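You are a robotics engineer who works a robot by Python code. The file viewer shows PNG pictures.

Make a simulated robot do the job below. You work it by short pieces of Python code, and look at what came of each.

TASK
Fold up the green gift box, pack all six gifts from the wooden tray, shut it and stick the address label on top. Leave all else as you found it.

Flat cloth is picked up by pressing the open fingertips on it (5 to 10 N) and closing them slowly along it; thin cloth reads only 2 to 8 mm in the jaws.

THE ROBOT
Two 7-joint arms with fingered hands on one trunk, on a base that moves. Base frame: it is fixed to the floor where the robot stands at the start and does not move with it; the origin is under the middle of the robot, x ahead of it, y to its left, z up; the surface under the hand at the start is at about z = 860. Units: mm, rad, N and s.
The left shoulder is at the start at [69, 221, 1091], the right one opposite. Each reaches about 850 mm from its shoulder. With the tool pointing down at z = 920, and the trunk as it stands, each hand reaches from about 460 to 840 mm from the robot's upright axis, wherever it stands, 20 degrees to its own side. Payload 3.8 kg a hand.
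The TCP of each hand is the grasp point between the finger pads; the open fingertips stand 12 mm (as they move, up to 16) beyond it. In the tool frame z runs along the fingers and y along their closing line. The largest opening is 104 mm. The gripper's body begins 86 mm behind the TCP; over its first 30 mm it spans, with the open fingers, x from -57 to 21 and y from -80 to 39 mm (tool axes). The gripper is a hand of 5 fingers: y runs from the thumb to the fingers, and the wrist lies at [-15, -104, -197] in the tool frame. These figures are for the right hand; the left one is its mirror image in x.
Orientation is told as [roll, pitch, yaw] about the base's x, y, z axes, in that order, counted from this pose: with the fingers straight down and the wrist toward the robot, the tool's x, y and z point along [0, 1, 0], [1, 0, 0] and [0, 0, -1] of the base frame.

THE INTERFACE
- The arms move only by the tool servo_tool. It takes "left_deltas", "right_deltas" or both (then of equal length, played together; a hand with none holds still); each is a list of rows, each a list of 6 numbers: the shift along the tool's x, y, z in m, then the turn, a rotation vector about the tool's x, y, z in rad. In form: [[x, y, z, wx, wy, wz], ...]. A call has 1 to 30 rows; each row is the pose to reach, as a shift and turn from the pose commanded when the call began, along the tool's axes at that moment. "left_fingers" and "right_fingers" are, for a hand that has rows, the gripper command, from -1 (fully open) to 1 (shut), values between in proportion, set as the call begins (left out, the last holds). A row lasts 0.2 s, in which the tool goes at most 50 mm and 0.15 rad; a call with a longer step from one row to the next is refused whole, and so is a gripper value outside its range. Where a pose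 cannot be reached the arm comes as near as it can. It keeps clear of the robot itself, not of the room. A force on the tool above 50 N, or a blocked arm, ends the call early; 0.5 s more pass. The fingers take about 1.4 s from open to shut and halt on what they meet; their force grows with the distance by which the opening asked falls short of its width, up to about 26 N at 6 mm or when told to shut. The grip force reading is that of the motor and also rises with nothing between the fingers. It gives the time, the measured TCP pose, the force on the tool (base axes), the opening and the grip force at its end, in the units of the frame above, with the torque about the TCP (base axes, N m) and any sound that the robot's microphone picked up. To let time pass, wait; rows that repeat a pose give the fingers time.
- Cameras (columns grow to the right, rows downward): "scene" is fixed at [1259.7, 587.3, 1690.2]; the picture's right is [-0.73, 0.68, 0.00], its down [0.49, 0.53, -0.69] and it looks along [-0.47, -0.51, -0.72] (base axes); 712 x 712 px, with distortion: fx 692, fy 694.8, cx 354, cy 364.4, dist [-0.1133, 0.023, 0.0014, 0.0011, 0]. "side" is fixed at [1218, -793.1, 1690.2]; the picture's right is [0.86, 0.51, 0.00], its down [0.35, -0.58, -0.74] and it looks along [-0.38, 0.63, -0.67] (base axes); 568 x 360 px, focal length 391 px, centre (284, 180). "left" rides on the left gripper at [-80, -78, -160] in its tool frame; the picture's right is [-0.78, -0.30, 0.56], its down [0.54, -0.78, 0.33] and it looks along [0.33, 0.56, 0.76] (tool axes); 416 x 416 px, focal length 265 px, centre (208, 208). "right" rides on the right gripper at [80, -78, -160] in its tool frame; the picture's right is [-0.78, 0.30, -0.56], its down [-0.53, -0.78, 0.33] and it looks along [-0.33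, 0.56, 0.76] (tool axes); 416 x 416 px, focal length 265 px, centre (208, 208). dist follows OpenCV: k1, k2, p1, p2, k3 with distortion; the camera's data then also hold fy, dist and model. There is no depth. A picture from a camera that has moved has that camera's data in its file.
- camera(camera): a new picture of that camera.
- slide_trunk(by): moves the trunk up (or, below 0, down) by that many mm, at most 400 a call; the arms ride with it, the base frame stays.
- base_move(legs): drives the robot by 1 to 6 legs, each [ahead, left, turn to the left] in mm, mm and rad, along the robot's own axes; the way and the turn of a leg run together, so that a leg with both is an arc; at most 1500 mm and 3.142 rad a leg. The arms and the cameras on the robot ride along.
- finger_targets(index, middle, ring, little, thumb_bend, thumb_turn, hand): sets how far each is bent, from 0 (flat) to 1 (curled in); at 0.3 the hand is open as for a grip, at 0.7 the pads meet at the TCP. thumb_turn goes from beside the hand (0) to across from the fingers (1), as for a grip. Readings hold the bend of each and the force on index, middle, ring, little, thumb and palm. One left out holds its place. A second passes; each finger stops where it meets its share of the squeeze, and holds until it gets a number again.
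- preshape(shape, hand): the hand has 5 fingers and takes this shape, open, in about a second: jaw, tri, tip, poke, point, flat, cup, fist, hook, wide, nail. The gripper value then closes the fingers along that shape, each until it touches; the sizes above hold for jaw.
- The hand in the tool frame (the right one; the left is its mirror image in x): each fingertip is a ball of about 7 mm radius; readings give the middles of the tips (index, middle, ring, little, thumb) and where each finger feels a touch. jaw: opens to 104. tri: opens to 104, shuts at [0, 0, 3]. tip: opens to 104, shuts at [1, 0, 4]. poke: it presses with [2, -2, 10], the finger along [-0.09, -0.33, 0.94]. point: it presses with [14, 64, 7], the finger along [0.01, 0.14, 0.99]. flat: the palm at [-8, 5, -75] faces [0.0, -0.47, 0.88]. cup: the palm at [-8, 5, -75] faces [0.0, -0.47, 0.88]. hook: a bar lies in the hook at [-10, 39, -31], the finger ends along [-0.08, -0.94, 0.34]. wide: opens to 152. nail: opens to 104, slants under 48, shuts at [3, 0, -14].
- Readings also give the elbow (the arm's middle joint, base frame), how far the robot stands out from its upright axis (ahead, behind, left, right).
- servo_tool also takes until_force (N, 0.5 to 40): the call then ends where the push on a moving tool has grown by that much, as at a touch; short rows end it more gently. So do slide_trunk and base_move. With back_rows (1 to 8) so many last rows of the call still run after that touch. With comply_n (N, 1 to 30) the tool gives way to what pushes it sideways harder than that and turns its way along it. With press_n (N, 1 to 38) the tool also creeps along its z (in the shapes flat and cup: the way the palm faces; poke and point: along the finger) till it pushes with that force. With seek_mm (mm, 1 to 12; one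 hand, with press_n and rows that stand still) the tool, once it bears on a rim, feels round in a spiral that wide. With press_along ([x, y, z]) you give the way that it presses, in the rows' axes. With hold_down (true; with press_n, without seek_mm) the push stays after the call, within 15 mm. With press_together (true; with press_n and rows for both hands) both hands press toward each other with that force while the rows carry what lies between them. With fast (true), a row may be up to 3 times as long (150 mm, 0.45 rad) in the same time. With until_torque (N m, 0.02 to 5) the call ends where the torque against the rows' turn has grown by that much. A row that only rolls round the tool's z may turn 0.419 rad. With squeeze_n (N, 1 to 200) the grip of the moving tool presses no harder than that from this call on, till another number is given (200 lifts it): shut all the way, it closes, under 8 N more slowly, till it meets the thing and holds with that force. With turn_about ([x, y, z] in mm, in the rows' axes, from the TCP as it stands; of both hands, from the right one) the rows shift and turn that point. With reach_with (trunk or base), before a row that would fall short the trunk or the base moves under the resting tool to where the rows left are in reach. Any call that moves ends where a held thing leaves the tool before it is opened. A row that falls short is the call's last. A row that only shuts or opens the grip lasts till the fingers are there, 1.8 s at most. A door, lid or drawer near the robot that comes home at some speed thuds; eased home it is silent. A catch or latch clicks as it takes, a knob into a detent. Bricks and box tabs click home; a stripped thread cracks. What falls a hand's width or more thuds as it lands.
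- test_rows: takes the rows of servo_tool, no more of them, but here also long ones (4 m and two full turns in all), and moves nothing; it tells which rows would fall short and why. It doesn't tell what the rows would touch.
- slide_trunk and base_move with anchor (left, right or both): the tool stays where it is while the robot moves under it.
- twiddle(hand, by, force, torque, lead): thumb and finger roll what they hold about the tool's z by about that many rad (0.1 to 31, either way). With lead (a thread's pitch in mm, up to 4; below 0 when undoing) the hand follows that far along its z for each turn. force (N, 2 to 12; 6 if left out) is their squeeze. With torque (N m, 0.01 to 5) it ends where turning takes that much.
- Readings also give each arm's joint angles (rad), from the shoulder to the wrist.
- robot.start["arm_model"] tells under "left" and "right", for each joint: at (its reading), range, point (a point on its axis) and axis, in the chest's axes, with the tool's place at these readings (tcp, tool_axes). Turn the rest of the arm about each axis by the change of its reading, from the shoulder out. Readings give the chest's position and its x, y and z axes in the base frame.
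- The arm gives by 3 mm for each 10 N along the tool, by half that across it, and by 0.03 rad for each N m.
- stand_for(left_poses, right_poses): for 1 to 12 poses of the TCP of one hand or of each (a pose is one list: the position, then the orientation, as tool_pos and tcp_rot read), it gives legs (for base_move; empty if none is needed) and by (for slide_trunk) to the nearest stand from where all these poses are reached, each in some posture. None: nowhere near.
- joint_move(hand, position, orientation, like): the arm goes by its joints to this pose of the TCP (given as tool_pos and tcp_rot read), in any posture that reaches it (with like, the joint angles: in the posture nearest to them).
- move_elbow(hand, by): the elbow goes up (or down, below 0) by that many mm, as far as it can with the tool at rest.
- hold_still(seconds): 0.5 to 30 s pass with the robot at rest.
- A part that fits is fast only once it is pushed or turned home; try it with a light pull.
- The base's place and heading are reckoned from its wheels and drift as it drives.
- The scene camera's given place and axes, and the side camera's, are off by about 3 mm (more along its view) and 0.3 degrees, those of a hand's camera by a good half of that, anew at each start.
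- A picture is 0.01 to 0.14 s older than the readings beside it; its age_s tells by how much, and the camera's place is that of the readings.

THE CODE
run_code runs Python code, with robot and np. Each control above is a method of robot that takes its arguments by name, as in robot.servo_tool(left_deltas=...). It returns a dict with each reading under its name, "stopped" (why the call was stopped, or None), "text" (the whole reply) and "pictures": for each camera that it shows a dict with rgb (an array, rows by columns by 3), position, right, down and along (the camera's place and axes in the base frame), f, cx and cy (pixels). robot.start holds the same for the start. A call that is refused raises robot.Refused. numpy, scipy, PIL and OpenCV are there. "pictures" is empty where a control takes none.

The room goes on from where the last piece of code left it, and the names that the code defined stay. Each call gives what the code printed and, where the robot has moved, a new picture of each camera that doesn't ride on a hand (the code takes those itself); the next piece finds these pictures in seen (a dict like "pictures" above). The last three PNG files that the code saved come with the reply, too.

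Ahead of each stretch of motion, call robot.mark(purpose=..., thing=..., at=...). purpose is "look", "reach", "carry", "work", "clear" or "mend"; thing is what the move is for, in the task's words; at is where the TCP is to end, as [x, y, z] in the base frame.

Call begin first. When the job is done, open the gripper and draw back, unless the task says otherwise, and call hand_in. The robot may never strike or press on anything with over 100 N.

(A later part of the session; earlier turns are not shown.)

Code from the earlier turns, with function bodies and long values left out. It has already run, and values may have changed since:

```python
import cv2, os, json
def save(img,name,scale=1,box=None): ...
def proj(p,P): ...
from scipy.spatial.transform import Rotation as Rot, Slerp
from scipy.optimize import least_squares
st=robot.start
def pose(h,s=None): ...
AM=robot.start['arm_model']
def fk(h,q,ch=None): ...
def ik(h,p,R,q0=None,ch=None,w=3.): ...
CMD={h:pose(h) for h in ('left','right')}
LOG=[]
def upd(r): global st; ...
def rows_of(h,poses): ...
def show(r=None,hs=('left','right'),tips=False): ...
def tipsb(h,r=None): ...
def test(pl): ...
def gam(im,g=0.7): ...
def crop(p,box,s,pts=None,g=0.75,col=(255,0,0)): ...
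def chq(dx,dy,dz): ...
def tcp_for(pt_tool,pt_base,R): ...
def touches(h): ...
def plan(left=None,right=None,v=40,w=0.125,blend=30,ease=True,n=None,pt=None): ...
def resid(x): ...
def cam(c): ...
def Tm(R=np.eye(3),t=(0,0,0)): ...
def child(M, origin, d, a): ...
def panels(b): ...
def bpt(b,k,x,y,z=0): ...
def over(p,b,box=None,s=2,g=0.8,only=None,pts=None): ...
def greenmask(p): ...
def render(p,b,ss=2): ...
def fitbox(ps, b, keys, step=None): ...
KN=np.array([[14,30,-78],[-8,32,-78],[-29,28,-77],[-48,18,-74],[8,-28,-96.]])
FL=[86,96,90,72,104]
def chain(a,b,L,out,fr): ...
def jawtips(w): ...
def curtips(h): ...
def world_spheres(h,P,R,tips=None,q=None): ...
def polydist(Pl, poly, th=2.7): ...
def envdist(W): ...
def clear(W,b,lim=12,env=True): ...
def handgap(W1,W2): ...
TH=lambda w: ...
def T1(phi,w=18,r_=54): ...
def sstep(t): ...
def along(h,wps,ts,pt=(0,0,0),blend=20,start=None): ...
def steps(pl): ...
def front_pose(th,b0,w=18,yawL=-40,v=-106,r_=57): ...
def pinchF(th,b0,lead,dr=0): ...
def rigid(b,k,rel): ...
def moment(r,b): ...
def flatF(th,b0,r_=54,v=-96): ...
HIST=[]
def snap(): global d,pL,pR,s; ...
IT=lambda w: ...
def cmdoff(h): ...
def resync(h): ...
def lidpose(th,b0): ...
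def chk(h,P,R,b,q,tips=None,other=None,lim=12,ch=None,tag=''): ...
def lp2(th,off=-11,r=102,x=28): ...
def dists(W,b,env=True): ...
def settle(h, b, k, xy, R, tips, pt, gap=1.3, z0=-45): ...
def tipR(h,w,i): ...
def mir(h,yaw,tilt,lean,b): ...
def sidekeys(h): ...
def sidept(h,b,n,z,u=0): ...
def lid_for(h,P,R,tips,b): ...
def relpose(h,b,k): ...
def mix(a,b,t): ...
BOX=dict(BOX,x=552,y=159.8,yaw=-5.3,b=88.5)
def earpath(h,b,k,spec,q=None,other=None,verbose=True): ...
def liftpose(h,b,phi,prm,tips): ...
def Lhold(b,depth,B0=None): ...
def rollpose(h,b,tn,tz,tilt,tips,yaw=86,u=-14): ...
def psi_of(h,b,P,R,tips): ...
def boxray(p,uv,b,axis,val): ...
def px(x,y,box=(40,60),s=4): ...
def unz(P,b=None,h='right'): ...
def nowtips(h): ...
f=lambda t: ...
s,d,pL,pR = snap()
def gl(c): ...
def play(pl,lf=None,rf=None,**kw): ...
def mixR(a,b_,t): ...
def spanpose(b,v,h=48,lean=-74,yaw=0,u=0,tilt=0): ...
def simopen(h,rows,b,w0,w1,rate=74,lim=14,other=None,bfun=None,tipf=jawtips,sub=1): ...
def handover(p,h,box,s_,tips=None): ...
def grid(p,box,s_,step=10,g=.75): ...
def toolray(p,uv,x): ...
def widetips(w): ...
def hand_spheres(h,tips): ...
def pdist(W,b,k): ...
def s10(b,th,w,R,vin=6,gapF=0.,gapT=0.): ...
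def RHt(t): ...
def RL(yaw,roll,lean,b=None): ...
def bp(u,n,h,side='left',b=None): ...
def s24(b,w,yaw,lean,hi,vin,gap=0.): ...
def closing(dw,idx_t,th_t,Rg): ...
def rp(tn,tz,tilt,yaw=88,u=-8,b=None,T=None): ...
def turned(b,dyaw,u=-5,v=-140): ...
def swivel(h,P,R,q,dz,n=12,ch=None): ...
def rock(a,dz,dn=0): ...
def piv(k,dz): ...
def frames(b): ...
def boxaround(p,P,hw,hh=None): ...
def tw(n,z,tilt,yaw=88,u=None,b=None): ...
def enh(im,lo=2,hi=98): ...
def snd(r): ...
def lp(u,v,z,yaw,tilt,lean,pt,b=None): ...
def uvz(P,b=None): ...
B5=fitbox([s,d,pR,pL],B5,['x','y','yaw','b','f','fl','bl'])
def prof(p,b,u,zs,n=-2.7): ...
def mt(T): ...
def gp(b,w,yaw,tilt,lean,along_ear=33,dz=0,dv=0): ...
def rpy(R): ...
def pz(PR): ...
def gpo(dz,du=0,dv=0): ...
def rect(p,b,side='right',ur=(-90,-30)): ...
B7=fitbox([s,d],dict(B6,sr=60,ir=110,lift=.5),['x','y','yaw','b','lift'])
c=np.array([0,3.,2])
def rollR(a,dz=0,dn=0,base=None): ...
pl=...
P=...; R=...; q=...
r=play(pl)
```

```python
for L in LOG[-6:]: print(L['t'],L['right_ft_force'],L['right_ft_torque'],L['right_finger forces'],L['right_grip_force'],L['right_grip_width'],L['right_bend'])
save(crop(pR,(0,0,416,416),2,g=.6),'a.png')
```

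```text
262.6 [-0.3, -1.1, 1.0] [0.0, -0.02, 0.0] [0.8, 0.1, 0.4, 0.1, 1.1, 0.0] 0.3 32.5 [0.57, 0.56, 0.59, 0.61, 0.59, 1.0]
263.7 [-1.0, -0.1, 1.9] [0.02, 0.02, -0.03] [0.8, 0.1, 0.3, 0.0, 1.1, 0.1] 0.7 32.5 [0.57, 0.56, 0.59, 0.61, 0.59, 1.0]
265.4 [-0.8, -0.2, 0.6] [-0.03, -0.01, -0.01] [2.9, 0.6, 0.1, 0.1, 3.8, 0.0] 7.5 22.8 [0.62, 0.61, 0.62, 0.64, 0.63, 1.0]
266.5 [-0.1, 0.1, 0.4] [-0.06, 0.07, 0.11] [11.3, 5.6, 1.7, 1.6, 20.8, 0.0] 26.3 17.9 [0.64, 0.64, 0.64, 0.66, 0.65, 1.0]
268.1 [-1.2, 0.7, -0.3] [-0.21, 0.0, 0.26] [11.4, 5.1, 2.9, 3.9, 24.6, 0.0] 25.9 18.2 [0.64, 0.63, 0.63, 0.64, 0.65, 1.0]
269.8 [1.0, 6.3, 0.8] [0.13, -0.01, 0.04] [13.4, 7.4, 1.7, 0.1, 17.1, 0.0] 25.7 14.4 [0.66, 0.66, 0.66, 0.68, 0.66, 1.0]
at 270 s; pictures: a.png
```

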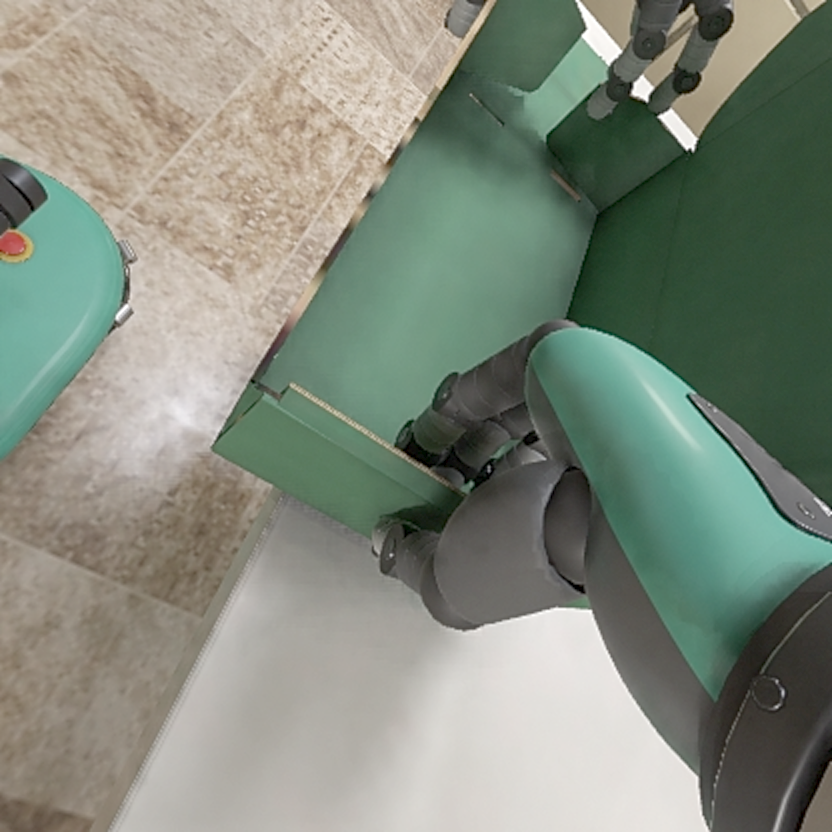

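```python
resync('right');P,R=CMD['right']
R2=rollR(4)[1];P2=rollR(4,0,1.2)[0]
pl={'right':[(P2,R2)]*7}
robot.mark(purpose='work',thing='right inner side wall of the green gift box',at=(P2+[0,0,-8]).round().tolist())
r=play(pl,press_n=30,press_along=[float(x) for x in R.T@np.array([0,0,-1.])])
print(snd(r));show(r);print(resync('right'),st['right_ft_torque']);print(unz(tipsb('right'),BOX));touches('right')
snap()
save(np.hstack([crop(pR,(60,130,260,330),4,g=0.6),crop(d,boxaround(d,[540,40,905],32,32),12.5,g=0.6)]),'a.png')
save(np.hstack([rect(h[4],BOX) for h in HIST[-3:]]),'b.png')
```

```text
['left_mean force: [1.29, -0.29, 11.45]', 'right_mean force: [-1.86, -5.54, 24.65]']
t 271.4 stopped None | sound []
  left pos [495.3, 292.3, 911.9] rot [-0.049, -0.212, 0.135] F [1.7, -0.4, 11.1] w 99.8 ff [0.0, 11.4, 0.0, 0.0, 0.7, 0.0] q [-0.92  2.42  0.61  2.42  0.48 -1.19  2.21] elb [ 316.  549. 1287.]
  right pos [532.5, 27.5, 895.6] rot [-0.011, 0.054, 1.556] F [-2.6, -7.9, 28.2] w 15.0 ff [13.5, 5.0, 0.7, 0.1, 27.6, 0.0] q [-0.96  2.51  0.61  1.73 -0.43  0.62  1.78] elb [ 332. -228. 1286.]
[ -1.7   1.8 -14.1] [0.06, -0.02, 0.02]
[[-6.9 11.9 28.4]
 [10.2 11.4 31.2]
 [27.8 13.2 33.4]
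 [42.4 13.6 45. ]
 [-0.2 -6.2 33.5]]
touch raw [[7.7, 7.9, 3.8], [-9.8, 7.3, 2.6], [-28.5, 7.4, -1.0], None, [-0.8, -4.0, -0.1]]
  finger 0 base [525.   35.3 891.3] from tip (tool) [ 0.7 -3.8  0.3] d 3.9
  finger 1 base [542.4  34.5 892.7] from tip (tool) [ 0.4 -4.   1.7] d 4.4
  finger 2 base [561.1  34.5 896.5] from tip (tool) [-0.7 -5.9  0.2] d 5.9
  finger 4 base [533.2  23.5 895.9] from tip (tool) [-0.7  2.5  0.4] d 2.6
at 271 s; pictures: scene, side, a.png, b.png
```

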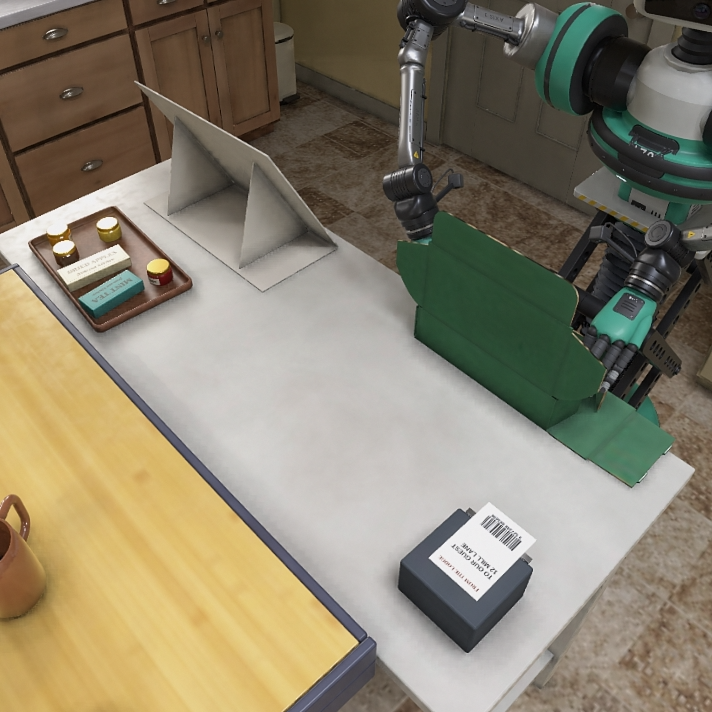

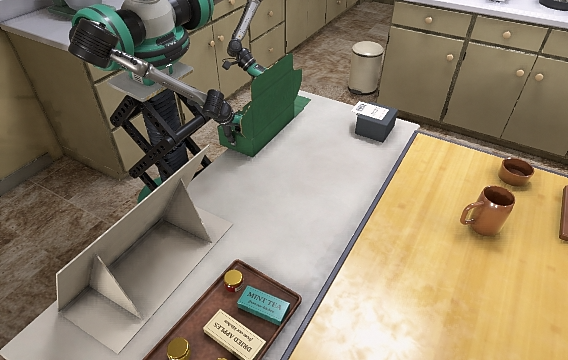

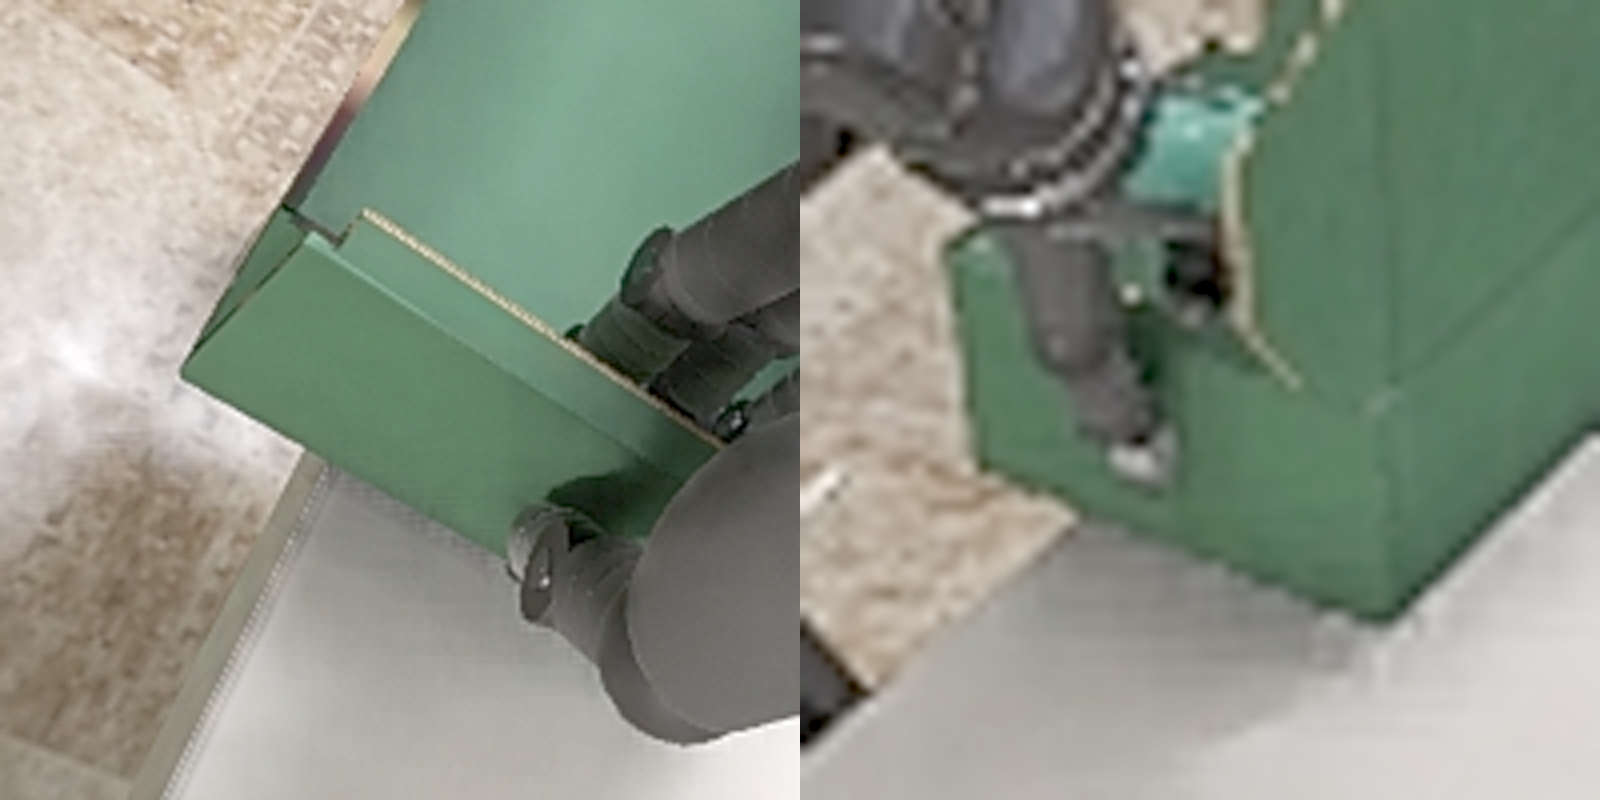

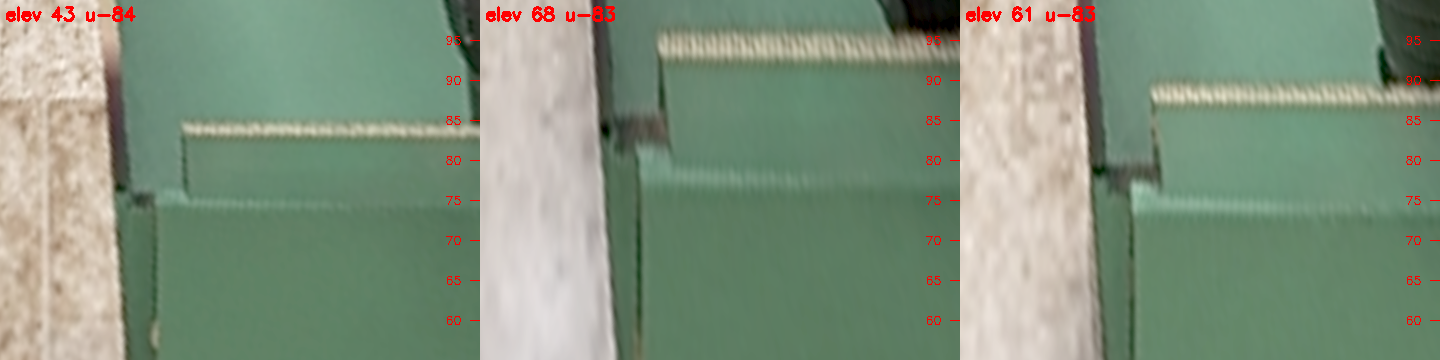

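```python
def orthobox(p,b,ur,vr,z=0,sc=8,g=.6):
    us=np.arange(ur[1],ur[0],-1/sc);vs=np.arange(vr[1],vr[0],-1/sc);U,V=np.meshgrid(us,vs,indexing='ij')
    P=(np.stack([U,V,np.full_like(U,z),np.ones_like(U)],-1).reshape(-1,4)@frames(b)['base'].T)[:,:3]
    uv=np.nan_to_num(proj(p,P),nan=-9).astype(np.float32).reshape(U.shape+(2,));im=np.ascontiguousarray(gam(cv2.remap(p['rgb'],uv[...,0],uv[...,1],cv2.INTER_CUBIC),g))
    for v in range(int(np.ceil(vr[0]/5)*5),int(vr[1]),5):
        x=int((vr[1]-v)*sc);cv2.line(im,(x,0),(x,10),(255,0,0),1)
        if v%10==0: cv2.putText(im,str(v),(x-14,24),0,.45,(255,0,0),1)
        for u in range(int(np.ceil(ur[0]/10)*10),int(ur[1]),10): cv2.circle(im,(x,int((ur[1]-u)*sc)),1,(255,0,0),-1)
    for u in range(int(np.ceil(ur[0]/10)*10),int(ur[1]),10): cv2.putText(im,str(u),(0,int((ur[1]-u)*sc)+4),0,.45,(255,0,0),1)
    return im
print([(i,h[0]) for i,h in enumerate(HIST)][-12:])
h258=[h for h in HIST if abs(h[0]-258.2)<.05][0]
Bx=dict(B5,x=532.5,y=168.0)
save(np.hstack([orthobox(h258[3],Bx,(-65,85),(110,165),sc=6),orthobox(HIST[-3][3],BOX,(-65,85),(110,165),sc=6),orthobox(HIST[-3][4],BOX,(-65,85),(110,165),sc=6)]),'a.png')
```

```text
[(67, 249.6), (68, 253.3), (69, 258.2), (70, 259.3), (71, 260.6), (72, 262.6), (73, 263.7), (74, 265.4), (75, 266.5), (76, 268.1), (77, 269.8), (78, 271.4)]
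at 271 s; pictures: a.png
```

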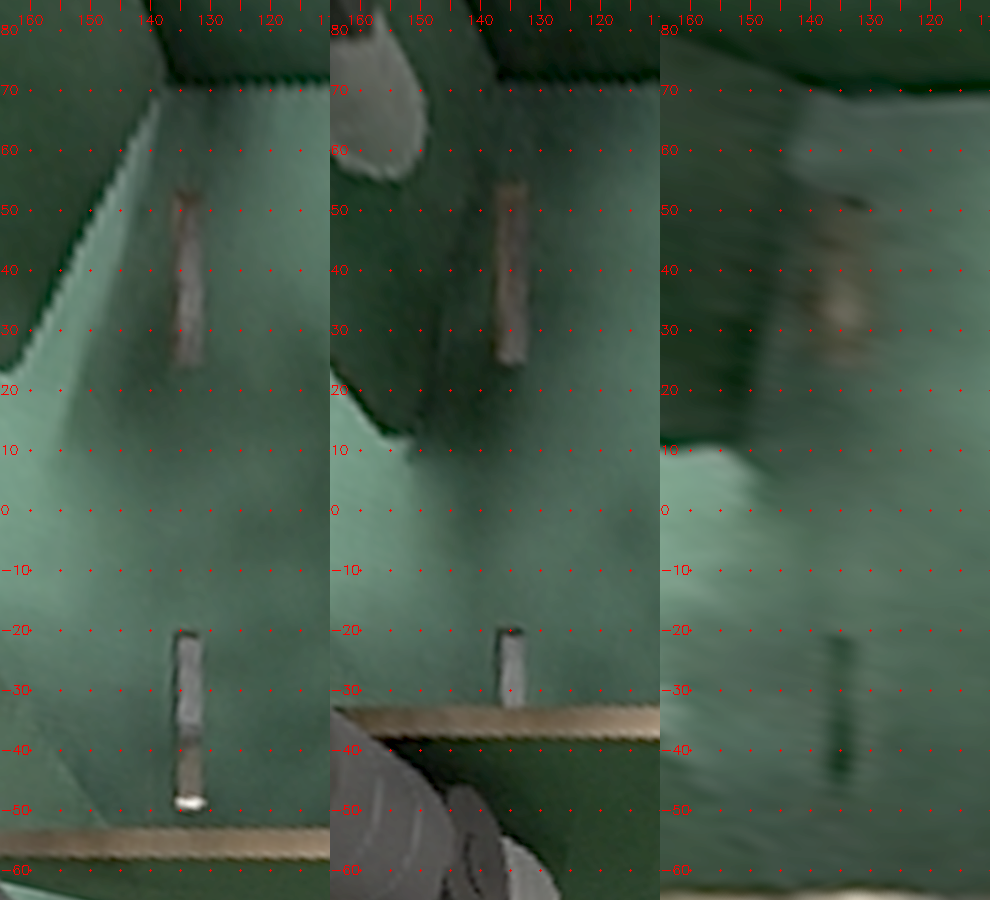

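```python
BOX.update(fitbox([s,d],dict(BOX,sr=50,ir=130,orr=90.5),['x','y','yaw','b']))
Tc=curtips('right');print(Tc)
print(chain(KN[0],Tc[0],FL[0],np.array([0,1,-.3]),[.515,.3,.185]))
def pinchpose(h,z,tilt,u=0,n=3.0,yaw=89,b=None):
    b=b or BOX;R=mir(h,yaw,tilt,0,b);return tcp_for([0,2.5,2],sidept(h,b,n,z,u),R),R
print(unz(pose('right')[0]+pose('right')[1]@[0,2.5,2],BOX))
for tilt in(20,28,34,40,46):
  for z in(22,16,12):
    P,R=pinchpose('right',z,tilt);W=world_spheres('right',P,R,Tc);print(tilt,z,clear(W,BOX,7))
```

```text
{'x': 532.2, 'y': 165.4, 'yaw': 0.2, 'b': 89.4} 1166
[[  7.   11.7   3.5]
 [-10.2  11.3   0.9]
 [-27.8  13.3  -1.2]
 [-42.5  13.4 -12.7]
 [ -0.1  -6.5  -0.5]]
[array([ 14.,  30., -78.]), array([  9.95,  29.47, -33.82]), array([ 7.95, 20.79, -9.56]), array([ 7. , 11.7,  3.5])]
[[-0.1  4.  30.5]]
20 22 lit-ir:-6 idx-ir:-5 lit-sr:-4 mid-ir:-4 idx-sr:-3 ring-ir:-3 thumb-or:-3 lit-br:-1 thumb-br:0
20 16 lit-ir:-9 lit-sr:-8 idx-ir:-7 idx-sr:-5 mid-ir:-4 ring-ir:-3 thumb-or:-3 lit-br:-1 lit-or:-1
20 12 idx-ir:-9 lit-ir:-9 lit-sr:-9 idx-sr:-6 ring-ir:-5 lit-or:-4 mid-ir:-4 ring-sr:-3 thumb-or:-3
28 22 idx-ir:-9 lit-sr:-9 idx-sr:-8 lit-ir:-8 mid-ir:-5 lit-br:-4 ring-ir:-4 idx-or:-3 thumb-or:-3
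28 16 idx-ir:-9 idx-sr:-9 lit-ir:-9 lit-sr:-9 ring-ir:-7 ring-sr:-7 lit-or:-6 idx-or:-5 mid-ir:-5
28 12 idx-ir:-9 idx-sr:-9 lit-ir:-9 ring-ir:-9 ring-sr:-9 lit-or:-8 lit-sr:-8 mid-ir:-8 idx-or:-7
34 22 idx-ir:-9 idx-sr:-9 lit-sr:-9 lit-ir:-8 idx-or:-7 ring-ir:-6 ring-sr:-6 lit-br:-5 lit-or:-5
34 16 idx-ir:-9 idx-or:-9 lit-or:-9 ring-ir:-9 ring-sr:-9 idx-sr:-8 lit-ir:-8 lit-sr:-8 mid-ir:-8
34 12 idx-ir:-9 idx-or:-9 lit-br:-9 lit-or:-9 mid-ir:-9 mid-sr:-9 ring-ir:-9 ring-sr:-9 lit-ir:-8
40 22 idx-or:-9 lit-or:-9 ring-ir:-9 ring-sr:-9 idx-ir:-8 lit-br:-8 lit-ir:-8 lit-sr:-8 mid-ir:-7
40 16 idx-or:-9 lit-br:-9 lit-or:-9 mid-ir:-9 mid-sr:-9 ring-ir:-9 ring-sr:-9 idx-ir:-8 lit-ir:-8
40 12 idx-or:-9 lit-br:-9 lit-or:-9 mid-ir:-9 mid-sr:-9 ring-ir:-9 ring-or:-9 idx-fr:-8 idx-ir:-8
46 22 idx-or:-9 mid-ir:-9 mid-sr:-9 ring-ir:-9 ring-sr:-9 idx-ir:-8 lit-br:-8 lit-or:-8 idx-fr:-7
46 16 idx-fr:-9 idx-or:-9 mid-ir:-9 mid-sr:-9 ring-ir:-9 ring-or:-9 idx-ir:-8 lit-br:-8 lit-or:-8
46 12 idx-fr:-9 idx-or:-9 mid-ir:-9 mid-or:-9 ring-br:-9 ring-ir:-9 ring-or:-9 idx-ir:-8 lit-br:-8
at 271 s; pictures: none, as the robot has not moved
```

```python
TP=np.array([[14,63,0],[-9,22,-45],[-28,20,-45],[-44,14,-48],[-5,-5,-30.]])
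def ptpose(u,n,z,yaw,tilt,lean,side='right',h='left',b=None):
    b=b or BOX;R=mir(h,yaw,tilt,lean,b);t=np.array([14*(1 if h=='right' else -1),63,0.]);return tcp_for(t,sidept(side,b,n,z,u),R),R
WR=world_spheres('right',*pose('right'),None,np.array(st['right_joint angles']))
Pl,Rl=pose('left')
up=(Pl+np.array([-14,0,45]),Rl)
for yaw,tilt,lean in[(25,0,5),(35,5,10),(45,0,10),(45,10,10),(55,5,15)]:
    tg=ptpose(-39,4,84,yaw,tilt,lean);print(yaw,tilt,lean)
    chk('left',*tg,BOX,np.array(st['left_joint angles']),TP,WR,lim=12)
    r=robot.test_rows(left_deltas=rows_of('left',[up,ptpose(-45,60,120,yaw,tilt,lean),tg]));print(r['text'][:200])
```

```text
25 0 5
 [442.  69. 946.] ik 39.6 0.15 m 0.0 [-1.12  2.54  1.11  2.29  0.89 -0.83  1.6 ] gap 11 | idx-sr:0 idx-ir:2 idx-or:7 idx-fr:10
left hand would fall short: row 1, 3 (row 1: joint 4 at its end (1 is at the shoulder); short by 6.0 mm and 0.0 rad; another posture of the arm reaches the last pose; with reach_with the robot looks f
35 5 10
 [449.  76. 939.] ik 23.3 0.07 m 0.0 [-1.12  2.54  1.03  2.26  0.75 -0.66  1.58] gap 11 | idx-sr:0 idx-ir:2 idx-or:7 idx-fr:10
left hand would fall short: row 1, 3 (row 1: joint 4 at its end (1 is at the shoulder); short by 6.0 mm and 0.0 rad; another posture of the arm reaches the last pose; with reach_with the robot looks f
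45 0 10
 [459.  84. 945.] ik 17.7 0.05 m 0.0 [-1.12  2.54  1.07  2.15  1.14 -0.56  1.09] gap 5 | idx-sr:0 idx-ir:2 idx-or:7 idx-fr:10
left hand would fall short: row 1, 3 (row 1: joint 4 at its end (1 is at the shoulder); short by 6.0 mm and 0.0 rad; another posture of the arm reaches the last pose; with reach_with the robot looks f
45 10 10
 [458.  82. 934.] ik 13.8 0.03 m 0.0 [-1.12  2.54  0.97  2.21  0.62 -0.5   1.54] gap 9 | idx-sr:0 idx-ir:2 idx-or:7 idx-fr:10
left hand would fall short: row 1, 2, 3 (row 1: joint 4 at its end (1 is at the shoulder); short by 6.0 mm and 0.0 rad; another posture of the arm reaches the last pose; with reach_with the robot look
55 5 15
 [467.  88. 938.] ik 10.3 0.03 m 0.0 [-1.12  2.54  0.99  2.06  1.4  -0.33  0.71] gap 0 | idx-sr:0 idx-ir:2 idx-or:7 idx-fr:10
left hand would fall short: row 1 (row 1: joint 4 at its end (1 is at the shoulder); short by 6.0 mm and 0.0 rad; another posture of the arm reaches the last pose; with reach_with the robot looks for
at 271 s; pictures: scene, side
```

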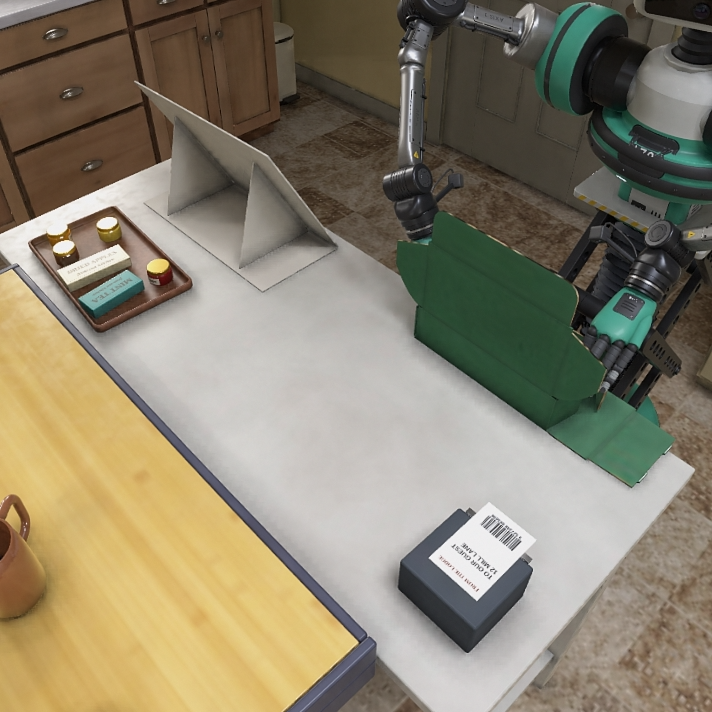

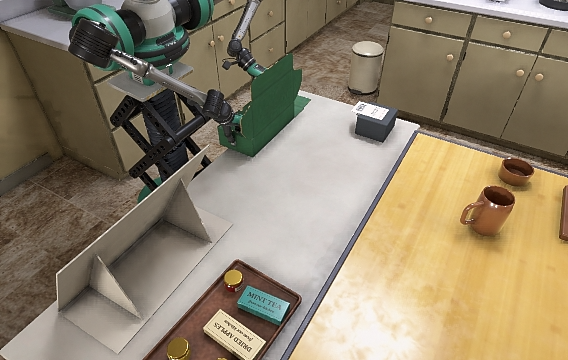

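```python
up=(Pl+np.array([2,-10,42]),mir('left',4,8,3,BOX))
for yaw,tilt,lean in[(55,15,15),(55,20,25),(65,20,15),(65,25,25),(75,25,15),(50,15,25),(60,30,10)]:
    tg=ptpose(-39,4,84,yaw,tilt,lean);print(yaw,tilt,lean,end=' ')
    chk('left',*tg,BOX,np.array([-.9,2.4,.9,2.0,1.4,-.3,.7]),TP,WR,lim=12)
    r=robot.test_rows(left_deltas=rows_of('left',[up,ptpose(-42,40,112,yaw,tilt,lean),tg,ptpose(-39,4,66,yaw,tilt,lean)]));print('   ',r['text'].split('\n')[0][:160])
```

```text
55 15 15  [466.  85. 928.] ik 6.9 0.01 m 0.0 [-1.12  2.54  0.88  2.12  0.4  -0.22  1.65] gap 3 | idx-sr:0 idx-ir:2 idx-or:7 thumb-front:7 idx-fr:10
    left hand would fall short: row 4 (row 4: joint 1, 2 at its end (1 is at the shoulder); short by 7.0 mm and 0.0 rad; another posture of the arm reaches the last
55 20 25  [462.  80. 922.] ik 11.2 0.01 m 0.0 [-1.12  2.54  0.78  2.1   2.43  0.19 -0.29] gap 3 | thumb-front:-1 idx-sr:0 idx-ir:2 idx-or:7 idx-fr:10
    left hand would fall short: row 4 (row 4: joint 1, 2 at its end (1 is at the shoulder); short by 15.0 mm and 0.0 rad; another posture of the arm reaches the las
65 20 15  [476.  87. 923.] ik 10.4 0.01 m 0.0 [-1.12  2.54  0.82  2.03  1.89  0.07  0.03] gap 0 | thumb-front:-3 idx-sr:0 idx-ir:2 idx-or:7 idx-fr:10
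    left hand would fall short: row 3, 4 (row 3: joint 1 at its end (1 is at the shoulder); short by 12.0 mm and 0.0 rad; another posture of the arm reaches the las
65 25 25  [471.  82. 917.] ik 18.9 0.03 m 0.0 [-1.12  2.54  0.74  2.02  1.45  0.23  0.58] gap 0 | thumb-front:-9 idx-sr:0 idx-ir:2 idx-or:7 idx-fr:10
    left hand would fall short: row 3, 4 (row 3: joint 1, 2 at its end (1 is at the shoulder); short by 8.0 mm and 0.0 rad; another posture of the arm reaches the l
75 25 15  [485.  87. 918.] ik 21.4 0.04 m 0.0 [-1.12  2.54  0.77  1.96  0.85  0.24  0.96] gap -4 | idx-sr:0 idx-ir:2 thumb-front:2 idx-or:7 idx-fr:10
    left hand would fall short: row 3, 4 (row 3: joint 1, 2 at its end (1 is at the shoulder); short by 12.0 mm and 0.0 rad; another posture of the arm reaches the 
50 15 25  [459.  80. 926.] ik 8.0 0.03 m 0.0 [-1.12  2.54  0.81  2.11  2.83  0.18 -0.63] gap 3 | idx-sr:0 idx-ir:2 idx-or:7 thumb-front:7 idx-fr:10
    left hand would fall short: row 4 (row 4: joint 1, 2 at its end (1 is at the shoulder); short by 10.0 mm and 0.0 rad; another posture of the arm reaches the las
60 30 10  [473.  81. 914.] ik 18.9 0.02 m 0.0 [-1.12  2.54  0.72  2.15  2.35  0.39 -0.51] gap 8 | thumb-front:-8 idx-sr:0 idx-ir:2 idx-or:7 idx-fr:10
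    left hand would fall short: row 3, 4 (row 3: joint 1, 2 at its end (1 is at the shoulder); short by 8.0 mm and 0.0 rad; another posture of the arm reaches the l
at 271 s; pictures: scene, side
```

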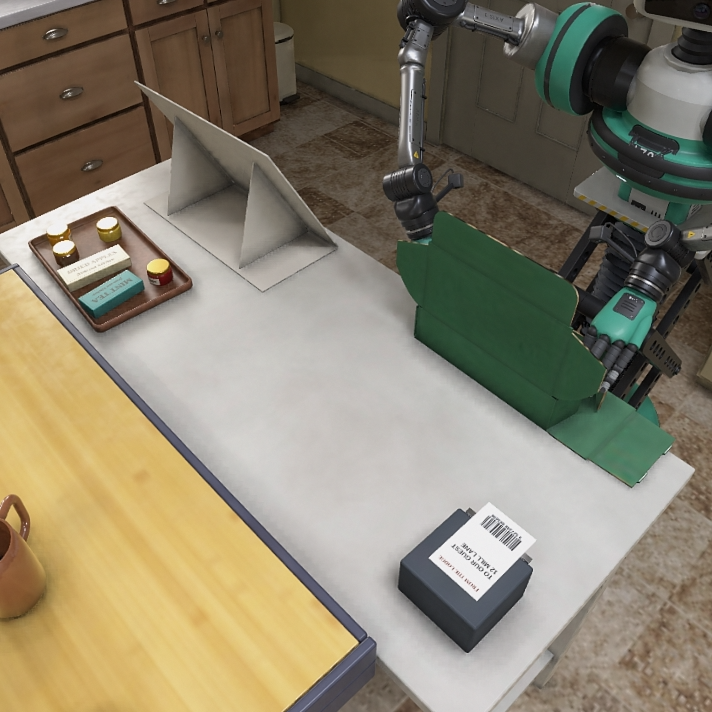

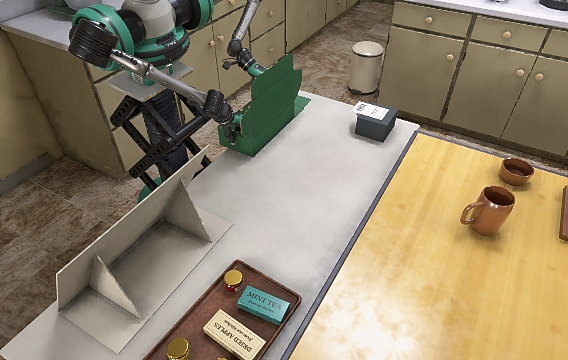

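```python
rng=np.random.default_rng(0)
def allik(h,P,R,ch=None,n=40):
    rg=np.array(AM[h]['range']);out=[]
    for i in range(n):
        q,e,a,m=ik(h,P,R,rng.uniform(rg[:,0]*.8,rg[:,1]*.8),ch,w=.3)
        if e<1 and a<.02: out.append((round(m,2),np.round(q,2).tolist(),fk(h,q,ch)[2][3].round().tolist()))
    return sorted(out,reverse=True)
for o in[(35,5,10),(45,10,15)]:
    tg=ptpose(-39,4,70,*o);print(o)
    print(robot.stand_for(left_poses=[pz(tg)],right_poses=[pz(pose('right'))])['text'])
    for x in allik('left',*tg)[:4]:print('  ',x)
    for dd in[(-90,0,0),(-90,-50,0),(-90,-50,-60)]:
        print(dd,ik('left',*tg,None,chq(*dd)),ik('right',*pose('right'),None,chq(*dd)))
```

```text
(35, 5, 10)
legs: []
by: 0.0
   (0.3, [2.06, 0.41, -2.18, 2.18, 0.71, -0.69, 1.75], [368.0, 465.0, 1280.0])
   (0.3, [1.98, 0.46, -2.11, 2.18, 0.73, -0.74, 1.66], [370.0, 476.0, 1259.0])
   (0.3, [1.93, 0.48, -2.06, 2.18, -2.41, 0.77, -1.54], [370.0, 483.0, 1244.0])
   (0.3, [1.31, 0.6, -1.51, 2.18, -2.45, 1.1, -1.99], [347.0, 512.0, 1101.0])
(-90, 0, 0) (array([-1.12,  2.54,  0.97,  2.03,  0.85, -0.45,  1.41]), np.float64(44.62155618217336), np.float64(0.10136599150450198), 2.220446049250313e-16) (array([-1.12,  2.54,  0.78,  1.44, -0.47,  0.73,  1.75]), np.float64(18.07535963878555), np.float64(0.07944906319425868), 3.1086244689504383e-15)
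(-90, -50, 0) (array([-1.12,  2.54,  0.95,  2.  ,  0.94, -0.48,  1.3 ]), np.float64(10.334344498252676), np.float64(0.026078600867413128), 2.220446049250313e-16) (array([-1.12,  2.54,  0.83,  1.54, -0.58,  0.61,  1.89]), np.float64(33.2578882853475), np.float64(0.13352034108344138), 2.220446049250313e-16)
(-90, -50, -60) (array([-1.04,  2.54,  1.04,  1.99,  1.23, -0.57,  1.1 ]), np.float64(0.0010855162815081906), np.float64(1.3345755535643582e-05), 6.505196381567657e-11) (array([-1.12,  2.54,  0.98,  1.47, -0.67,  0.8 ,  2.  ]), np.float64(18.667640604282802), np.float64(0.08770152495311251), 2.517985819849855e-13)
(45, 10, 15)
legs: []
by: 0.0
   (0.34, [1.87, 0.6, -2.1, 2.15, 0.64, -0.5, 1.48], [358.0, 515.0, 1225.0])
   (0.34, [1.82, 0.63, -2.04, 2.15, -2.47, 0.53, -1.74], [356.0, 521.0, 1212.0])
   (0.34, [1.67, 0.68, -1.9, 2.15, 0.73, -0.61, 1.25], [351.0, 532.0, 1179.0])
   (0.34, [1.63, 0.69, -1.86, 2.15, -2.4, 0.63, -1.94], [349.0, 534.0, 1171.0])
(-90, 0, 0) (array([-1.12,  2.54,  0.9 ,  1.96,  0.81, -0.22,  1.36]), np.float64(39.609872218447734), np.float64(0.05836268954704498), 2.220446049250313e-16) (array([-1.12,  2.54,  0.78,  1.44, -0.47,  0.73,  1.75]), np.float64(18.07535963878555), np.float64(0.07944906319425868), 3.1086244689504383e-15)
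(-90, -50, 0) (array([-1.12,  2.54,  0.86,  1.9 ,  1.12, -0.19,  1.03]), np.float64(4.535267646374517), np.float64(0.007625180860267355), 2.220446049250313e-16) (array([-1.12,  2.54,  0.83,  1.54, -0.58,  0.61,  1.89]), np.float64(33.2578882853475), np.float64(0.13352034108344138), 2.220446049250313e-16)
(-90, -50, -60) (array([-1.1 ,  2.46,  1.02,  1.93,  1.49, -0.35,  0.67]), np.float64(0.0017581226791110913), np.float64(2.8824065518586417e-05), 0.023123106020382922) (array([-1.12,  2.54,  0.98,  1.47, -0.67,  0.8 ,  2.  ]), np.float64(18.667640604282802), np.float64(0.08770152495311251), 2.517985819849855e-13)
at 271 s; pictures: scene, side
```

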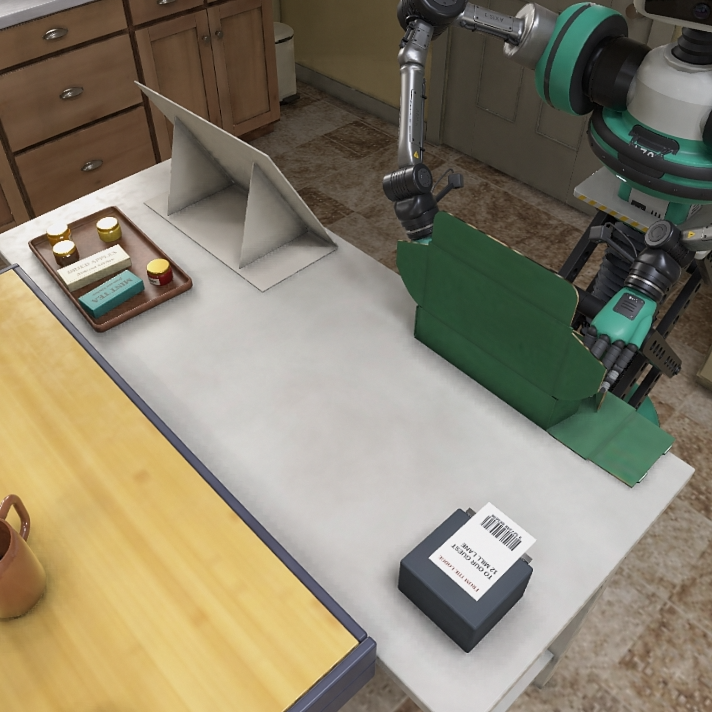

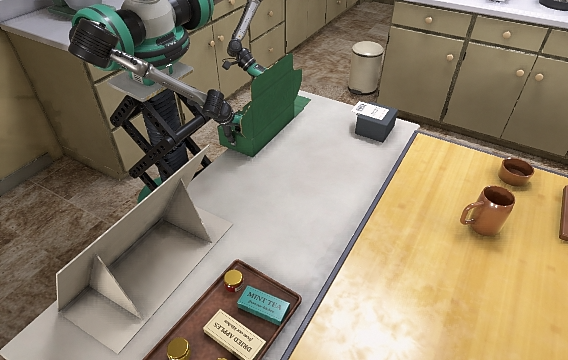

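```python
def margin(h,P,R,ch=None,q0=None):
    q0=np.array(st[h+'_joint angles']) if q0 is None else q0
    rg=np.array(AM[h]['range']);lo=rg[:,0];hi=rg[:,1]
    def f(q):
        a,b_,_=fk(h,q,ch);return np.r_[a-P,200*Rot.from_matrix(b_@R.T).as_rotvec(),.1*(q-q0),6*np.maximum(0,.3-(q-lo)),6*np.maximum(0,.3-(hi-q))]
    q=least_squares(f,np.clip(q0,lo+.01,hi-.01),max_nfev=200).x
    return round(float(np.minimum(q-lo,hi-q).min()),2),round(float(np.linalg.norm(f(q)[:3])),1),np.round(q,2).tolist()
for dd in[(0,0,0),(0,0,-60),(0,0,-120),(0,-60,-60),(-40,-60,-100)]:
    print(dd,'R',margin('right',*CMD['right'],chq(*dd)))
    for o in[(35,5,10),(45,10,15)]: print('    L',o,margin('left',*ptpose(-39,4,68,*o),chq(*dd)))
# joint-space way to the low posture
qa=ik('left',*up,np.array(st['left_joint angles']))[0];tg=ptpose(-42,30,125,40,8,12)
qb=ik('left',*tg,np.array([1.6,.6,-1.85,2.15,.7,-.7,1.3]))[0];print(qa.round(2),qb.round(2))
for t in np.linspace(0,1,11):
    q=qa*(1-t)+qb*t;P,R,_=fk('left',q);print(P.round(),np.round(rpy(R),2),clear(world_spheres('left',P,R,TP,q),BOX,25))
```

```text
(0, 0, 0) R (0.1, 0.0, [-1.04, 2.47, 0.69, 1.72, -0.56, 0.62, 1.85])
    L (35, 5, 10) (-0.15, 0.1, [-1.12, 2.71, 0.99, 2.18, 0.71, -0.71, 1.72])
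    L (45, 10, 15) (-0.07, 0.1, [-1.12, 2.64, 0.89, 2.14, 0.48, -0.42, 1.77])
(0, 0, -60) R (0.17, 0.0, [-0.95, 2.4, 0.77, 1.76, -0.64, 0.75, 1.99])
    L (35, 5, 10) (-0.08, 0.1, [-1.02, 2.65, 1.1, 2.22, 0.96, -0.74, 1.54])
    L (45, 10, 15) (0.0, 0.0, [-1.01, 2.56, 0.99, 2.2, 0.85, -0.45, 1.47])
(0, 0, -120) R (0.23, 0.0, [-0.89, 2.34, 0.88, 1.77, -0.7, 0.89, 2.1])
    L (35, 5, 10) (-0.03, 0.0, [-0.95, 2.59, 1.23, 2.21, 1.21, -0.8, 1.37])
    L (45, 10, 15) (0.07, 0.0, [-0.94, 2.5, 1.11, 2.21, 1.21, -0.51, 1.2])
(0, -60, -60) R (0.05, 0.0, [-1.02, 2.52, 0.87, 1.74, -0.71, 0.7, 2.15])
    L (35, 5, 10) (0.13, 0.0, [-0.94, 2.44, 0.99, 2.33, 0.97, -0.67, 1.43])
    L (45, 10, 15) (0.2, 0.0, [-0.92, 2.37, 0.85, 2.28, 0.95, -0.36, 1.28])
(-40, -60, -100) R (-0.0, 0.0, [-1.03, 2.57, 0.95, 1.56, -0.65, 0.85, 2.1])
    L (35, 5, 10) (0.14, 0.0, [-0.92, 2.43, 1.07, 2.19, 1.25, -0.66, 1.16])
    L (45, 10, 15) (0.2, 0.0, [-0.9, 2.37, 0.95, 2.15, 1.43, -0.38, 0.83])
[-0.7   2.34  0.58  2.42  0.67 -0.91  1.91] [ 1.78  0.75 -1.8   2.28  0.91 -0.8   1.22]
[497. 282. 954.] [-0.05 -0.14 -0.06] 
[523. 368. 979.] [-0.05 -0.19  0.13] idx-wl:9
[528. 427. 993.] [-0.11 -0.2   0.28] 
[526. 451. 992.] [-0.22 -0.17  0.38] 
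[526. 439. 983.] [-0.34 -0.12  0.41] 
[530. 395. 977.] [-0.45 -0.08  0.35] 
[532. 328. 980.] [-0.54 -0.07  0.21] idx-wl:-1
[524. 252. 989.] [-0.58 -0.09  0.02] idx-lid:9
[502. 180. 996.] [-0.54 -0.13 -0.2 ] 
[474. 128. 994.] [-0.41 -0.15 -0.44] 
[450. 105. 977.] [-0.21 -0.14 -0.67]
at 271 s; pictures: none, as the robot has not moved
```

```python
best=[]
for y0_,x0_ in[(20,478),(30,470),(40,462)]:
  for like in([1.5,.6,-1.7,2.2,.7,-.9,1.2],[1.2,.7,-1.35,2.2,.7,-1.1,1.1],[1.9,.5,-2.05,2.2,.7,-.7,1.6]):
    st_=(np.array([x0_,290,965.]),mir('left',y0_,4,5,BOX));qa,e,a,m=ik('left',*st_,np.array(st['left_joint angles']))
    tg=ptpose(-48,28,118,35,5,10);qb=ik('left',*tg,np.array(like))[0]
    dm=[];Ps=[]
    for t in np.linspace(0,1,21):
        q=qa*(1-t)+qb*t;P,R,_=fk('left',q);W=world_spheres('left',P,R,TP,q);D=dists(W,BOX);dm.append(min(v.min() for v in D.values()));Ps.append(P)
    gap=(np.linalg.norm(W[:,None,:3]-WR[None,:,:3],axis=2)-W[:,None,3]-WR[None,:,3]).min()
    print(y0_,round(e,1),round(m,2),qa.round(2),qb.round(2),'min',round(min(dm)),'at',np.argmin(dm),'ymax',np.array(Ps)[:,1].max().round(),'gap',round(gap))
```

```text
20 0.0 0.06 [-0.47  2.26  0.37  2.42  0.85 -0.54  1.5 ] [ 1.6   0.7  -1.62  2.29  0.87 -1.04  1.24] min 9 at 10 ymax 406.0 gap 16
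20 0.0 0.06 [-0.47  2.26  0.37  2.42  0.85 -0.54  1.5 ] [ 1.28  0.68 -1.33  2.29  0.81 -1.21  1.07] min 15 at 11 ymax 411.0 gap 16
20 0.0 0.06 [-0.47  2.26  0.37  2.42  0.85 -0.54  1.5 ] [ 2.07  0.6  -2.04  2.29  0.9  -0.77  1.51] min 2 at 9 ymax 394.0 gap 16
30 0.0 0.08 [-0.38  2.33  0.24  2.4   0.89 -0.32  1.36] [ 1.6   0.7  -1.62  2.29  0.87 -1.04  1.24] min 8 at 10 ymax 402.0 gap 16
30 0.0 0.08 [-0.38  2.33  0.24  2.4   0.89 -0.32  1.36] [ 1.28  0.68 -1.33  2.29  0.81 -1.21  1.07] min 14 at 11 ymax 404.0 gap 16
30 0.0 0.08 [-0.38  2.33  0.24  2.4   0.89 -0.32  1.36] [ 2.07  0.6  -2.04  2.29  0.9  -0.77  1.51] min 4 at 9 ymax 391.0 gap 16
40 0.0 0.11 [-0.64  1.94  0.56  2.37  1.33 -0.54  0.55] [ 1.6   0.7  -1.62  2.29  0.87 -1.04  1.24] min 40 at 10 ymax 361.0 gap 16
40 0.0 0.11 [-0.64  1.94  0.56  2.37  1.33 -0.54  0.55] [ 1.28  0.68 -1.33  2.29  0.81 -1.21  1.07] min 27 at 9 ymax 369.0 gap 16
40 0.0 0.11 [-0.64  1.94  0.56  2.37  1.33 -0.54  0.55] [ 2.07  0.6  -2.04  2.29  0.9  -0.77  1.51] min 32 at 8 ymax 348.0 gap 16
at 271 s; pictures: none, as the robot has not moved
```

```python
resync('left');resync('right');Pl,Rl=CMD['left'];Pr,Rr=CMD['right']
wl=[(Pl+np.array([1,0,24]),Rl),(np.array([484,290,958.]),mir('left',16,6,4,BOX)),(np.array([462,290,965.]),mir('left',40,4,5,BOX))]
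pl=plan(left=wl,v=35,w=0.13,blend=15);n=len(pl['left'])
pl['right']=[(Pr+np.array([1,-1.8,7.5])*min(1,(i+1)/2),Rr) for i in range(n)]
simopen('left',pl['left'],dict(BOX,bl=78),90,125,lim=8,tipf=widetips);test(pl)
robot.mark(purpose='reach',thing='top of the right inner side wall of the green gift box',at=[float(x) for x in ptpose(-39,4,84,35,5,10)[0].round()])
r=play(pl,lf=1-125/76);show(r)
if not r['stopped']:
    r=upd(robot.preshape(shape='point',hand='left'));show(r,('left',));print(st['left_fingertips'])
snap()
save(np.hstack([crop(pR,(0,0,416,416),2,g=0.6),crop(pL,(0,0,416,416),2,g=0.6)]),'b.png')
```

```text
1 w105 [496. 294. 918.] ik 0.0 0.0 m 0.06 [-0.89  2.41  0.61  2.43  0.5  -1.18  2.19]  | mid-bl:-4 thumb-front:6
2 w120 [493. 293. 934.] ik 0.0 0.0 m 0.03 [-0.79  2.35  0.58  2.45  0.53 -1.06  2.07]  | 
3 w125 [490. 292. 943.] ik 0.0 0.0 m 0.03 [-0.7   2.29  0.52  2.46  0.57 -0.91  1.93]  | 
4 w125 [486. 291. 952.] ik 0.0 0.0 m 0.04 [-0.6   2.27  0.45  2.45  0.64 -0.74  1.78]  | 
5 w125 [481. 290. 959.] ik 0.0 0.0 m 0.05 [-0.5   2.28  0.37  2.43  0.71 -0.58  1.64]  | 
6 w125 [475. 290. 961.] ik 0.0 0.0 m 0.06 [-0.42  2.31  0.28  2.42  0.74 -0.42  1.54]  | 
7 w125 [468. 290. 963.] ik 0.0 0.0 m 0.08 [-0.36  2.38  0.2   2.4   0.76 -0.24  1.47]  | 
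8 w125 [464. 290. 964.] ik 0.0 0.0 m 0.1 [-0.33  2.44  0.15  2.38  0.76 -0.12  1.44]  | 
9 w125 [462. 290. 965.] ik 0.0 0.0 m 0.07 [-0.32  2.47  0.13  2.37  0.75 -0.07  1.42]  | 
9 rows: every row is in reach
left fingertips at the last pose, as now bent (base frame): [[496.0, 256.0, 966.0], [532.0, 249.0, 976.0], [523.0, 278.0, 966.0], [534.0, 292.0, 982.0], [431.0, 317.0, 961.0]]
right fingertips at the last pose, as now bent (base frame): [[525.0, 39.0, 885.0], [542.0, 40.0, 887.0], [559.0, 40.0, 889.0], [575.0, 41.0, 901.0], [532.0, 21.0, 889.0]]
t 273.8 stopped None | sound []
  left pos [463.5, 289.2, 968.7] rot [-0.117, -0.047, -0.679] F [-0.7, -0.5, 0.6] w 125.2 ff [0.1, 0.0, 0.0, 0.0, 0.1, 0.1] q [-0.29  2.55  0.11  2.36  1.16  0.01  1.1 ] elb [ 231.  533. 1400.]
  right pos [532.8, 27.2, 896.1] rot [-0.008, 0.058, 1.557] F [-2.7, -6.8, 15.4] w 14.3 ff [12.0, 4.3, 0.6, 0.1, 23.6, 0.0] q [-0.95  2.51  0.61  1.73 -0.43  0.62  1.79] elb [ 334. -230. 1287.]
t 275.4 stopped None | sound []
  left pos [464.2, 289.0, 969.3] rot [-0.117, -0.045, -0.677] F [-0.1, -0.1, 0.1] w 0.2 ff [0.1, 0.0, 0.0, 0.1, 0.0, 0.0] q [-0.29  2.55  0.12  2.36  1.16  0.01  1.1 ] elb [ 231.  533. 1400.]
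[[-14.0, 65.4, -1.0], [10.2, -6.8, -53.7], [25.1, -9.1, -59.4], [36.2, -11.2, -59.3], [-19.3, 32.9, -26.9]]
at 275 s; pictures: scene, side, b.png
```

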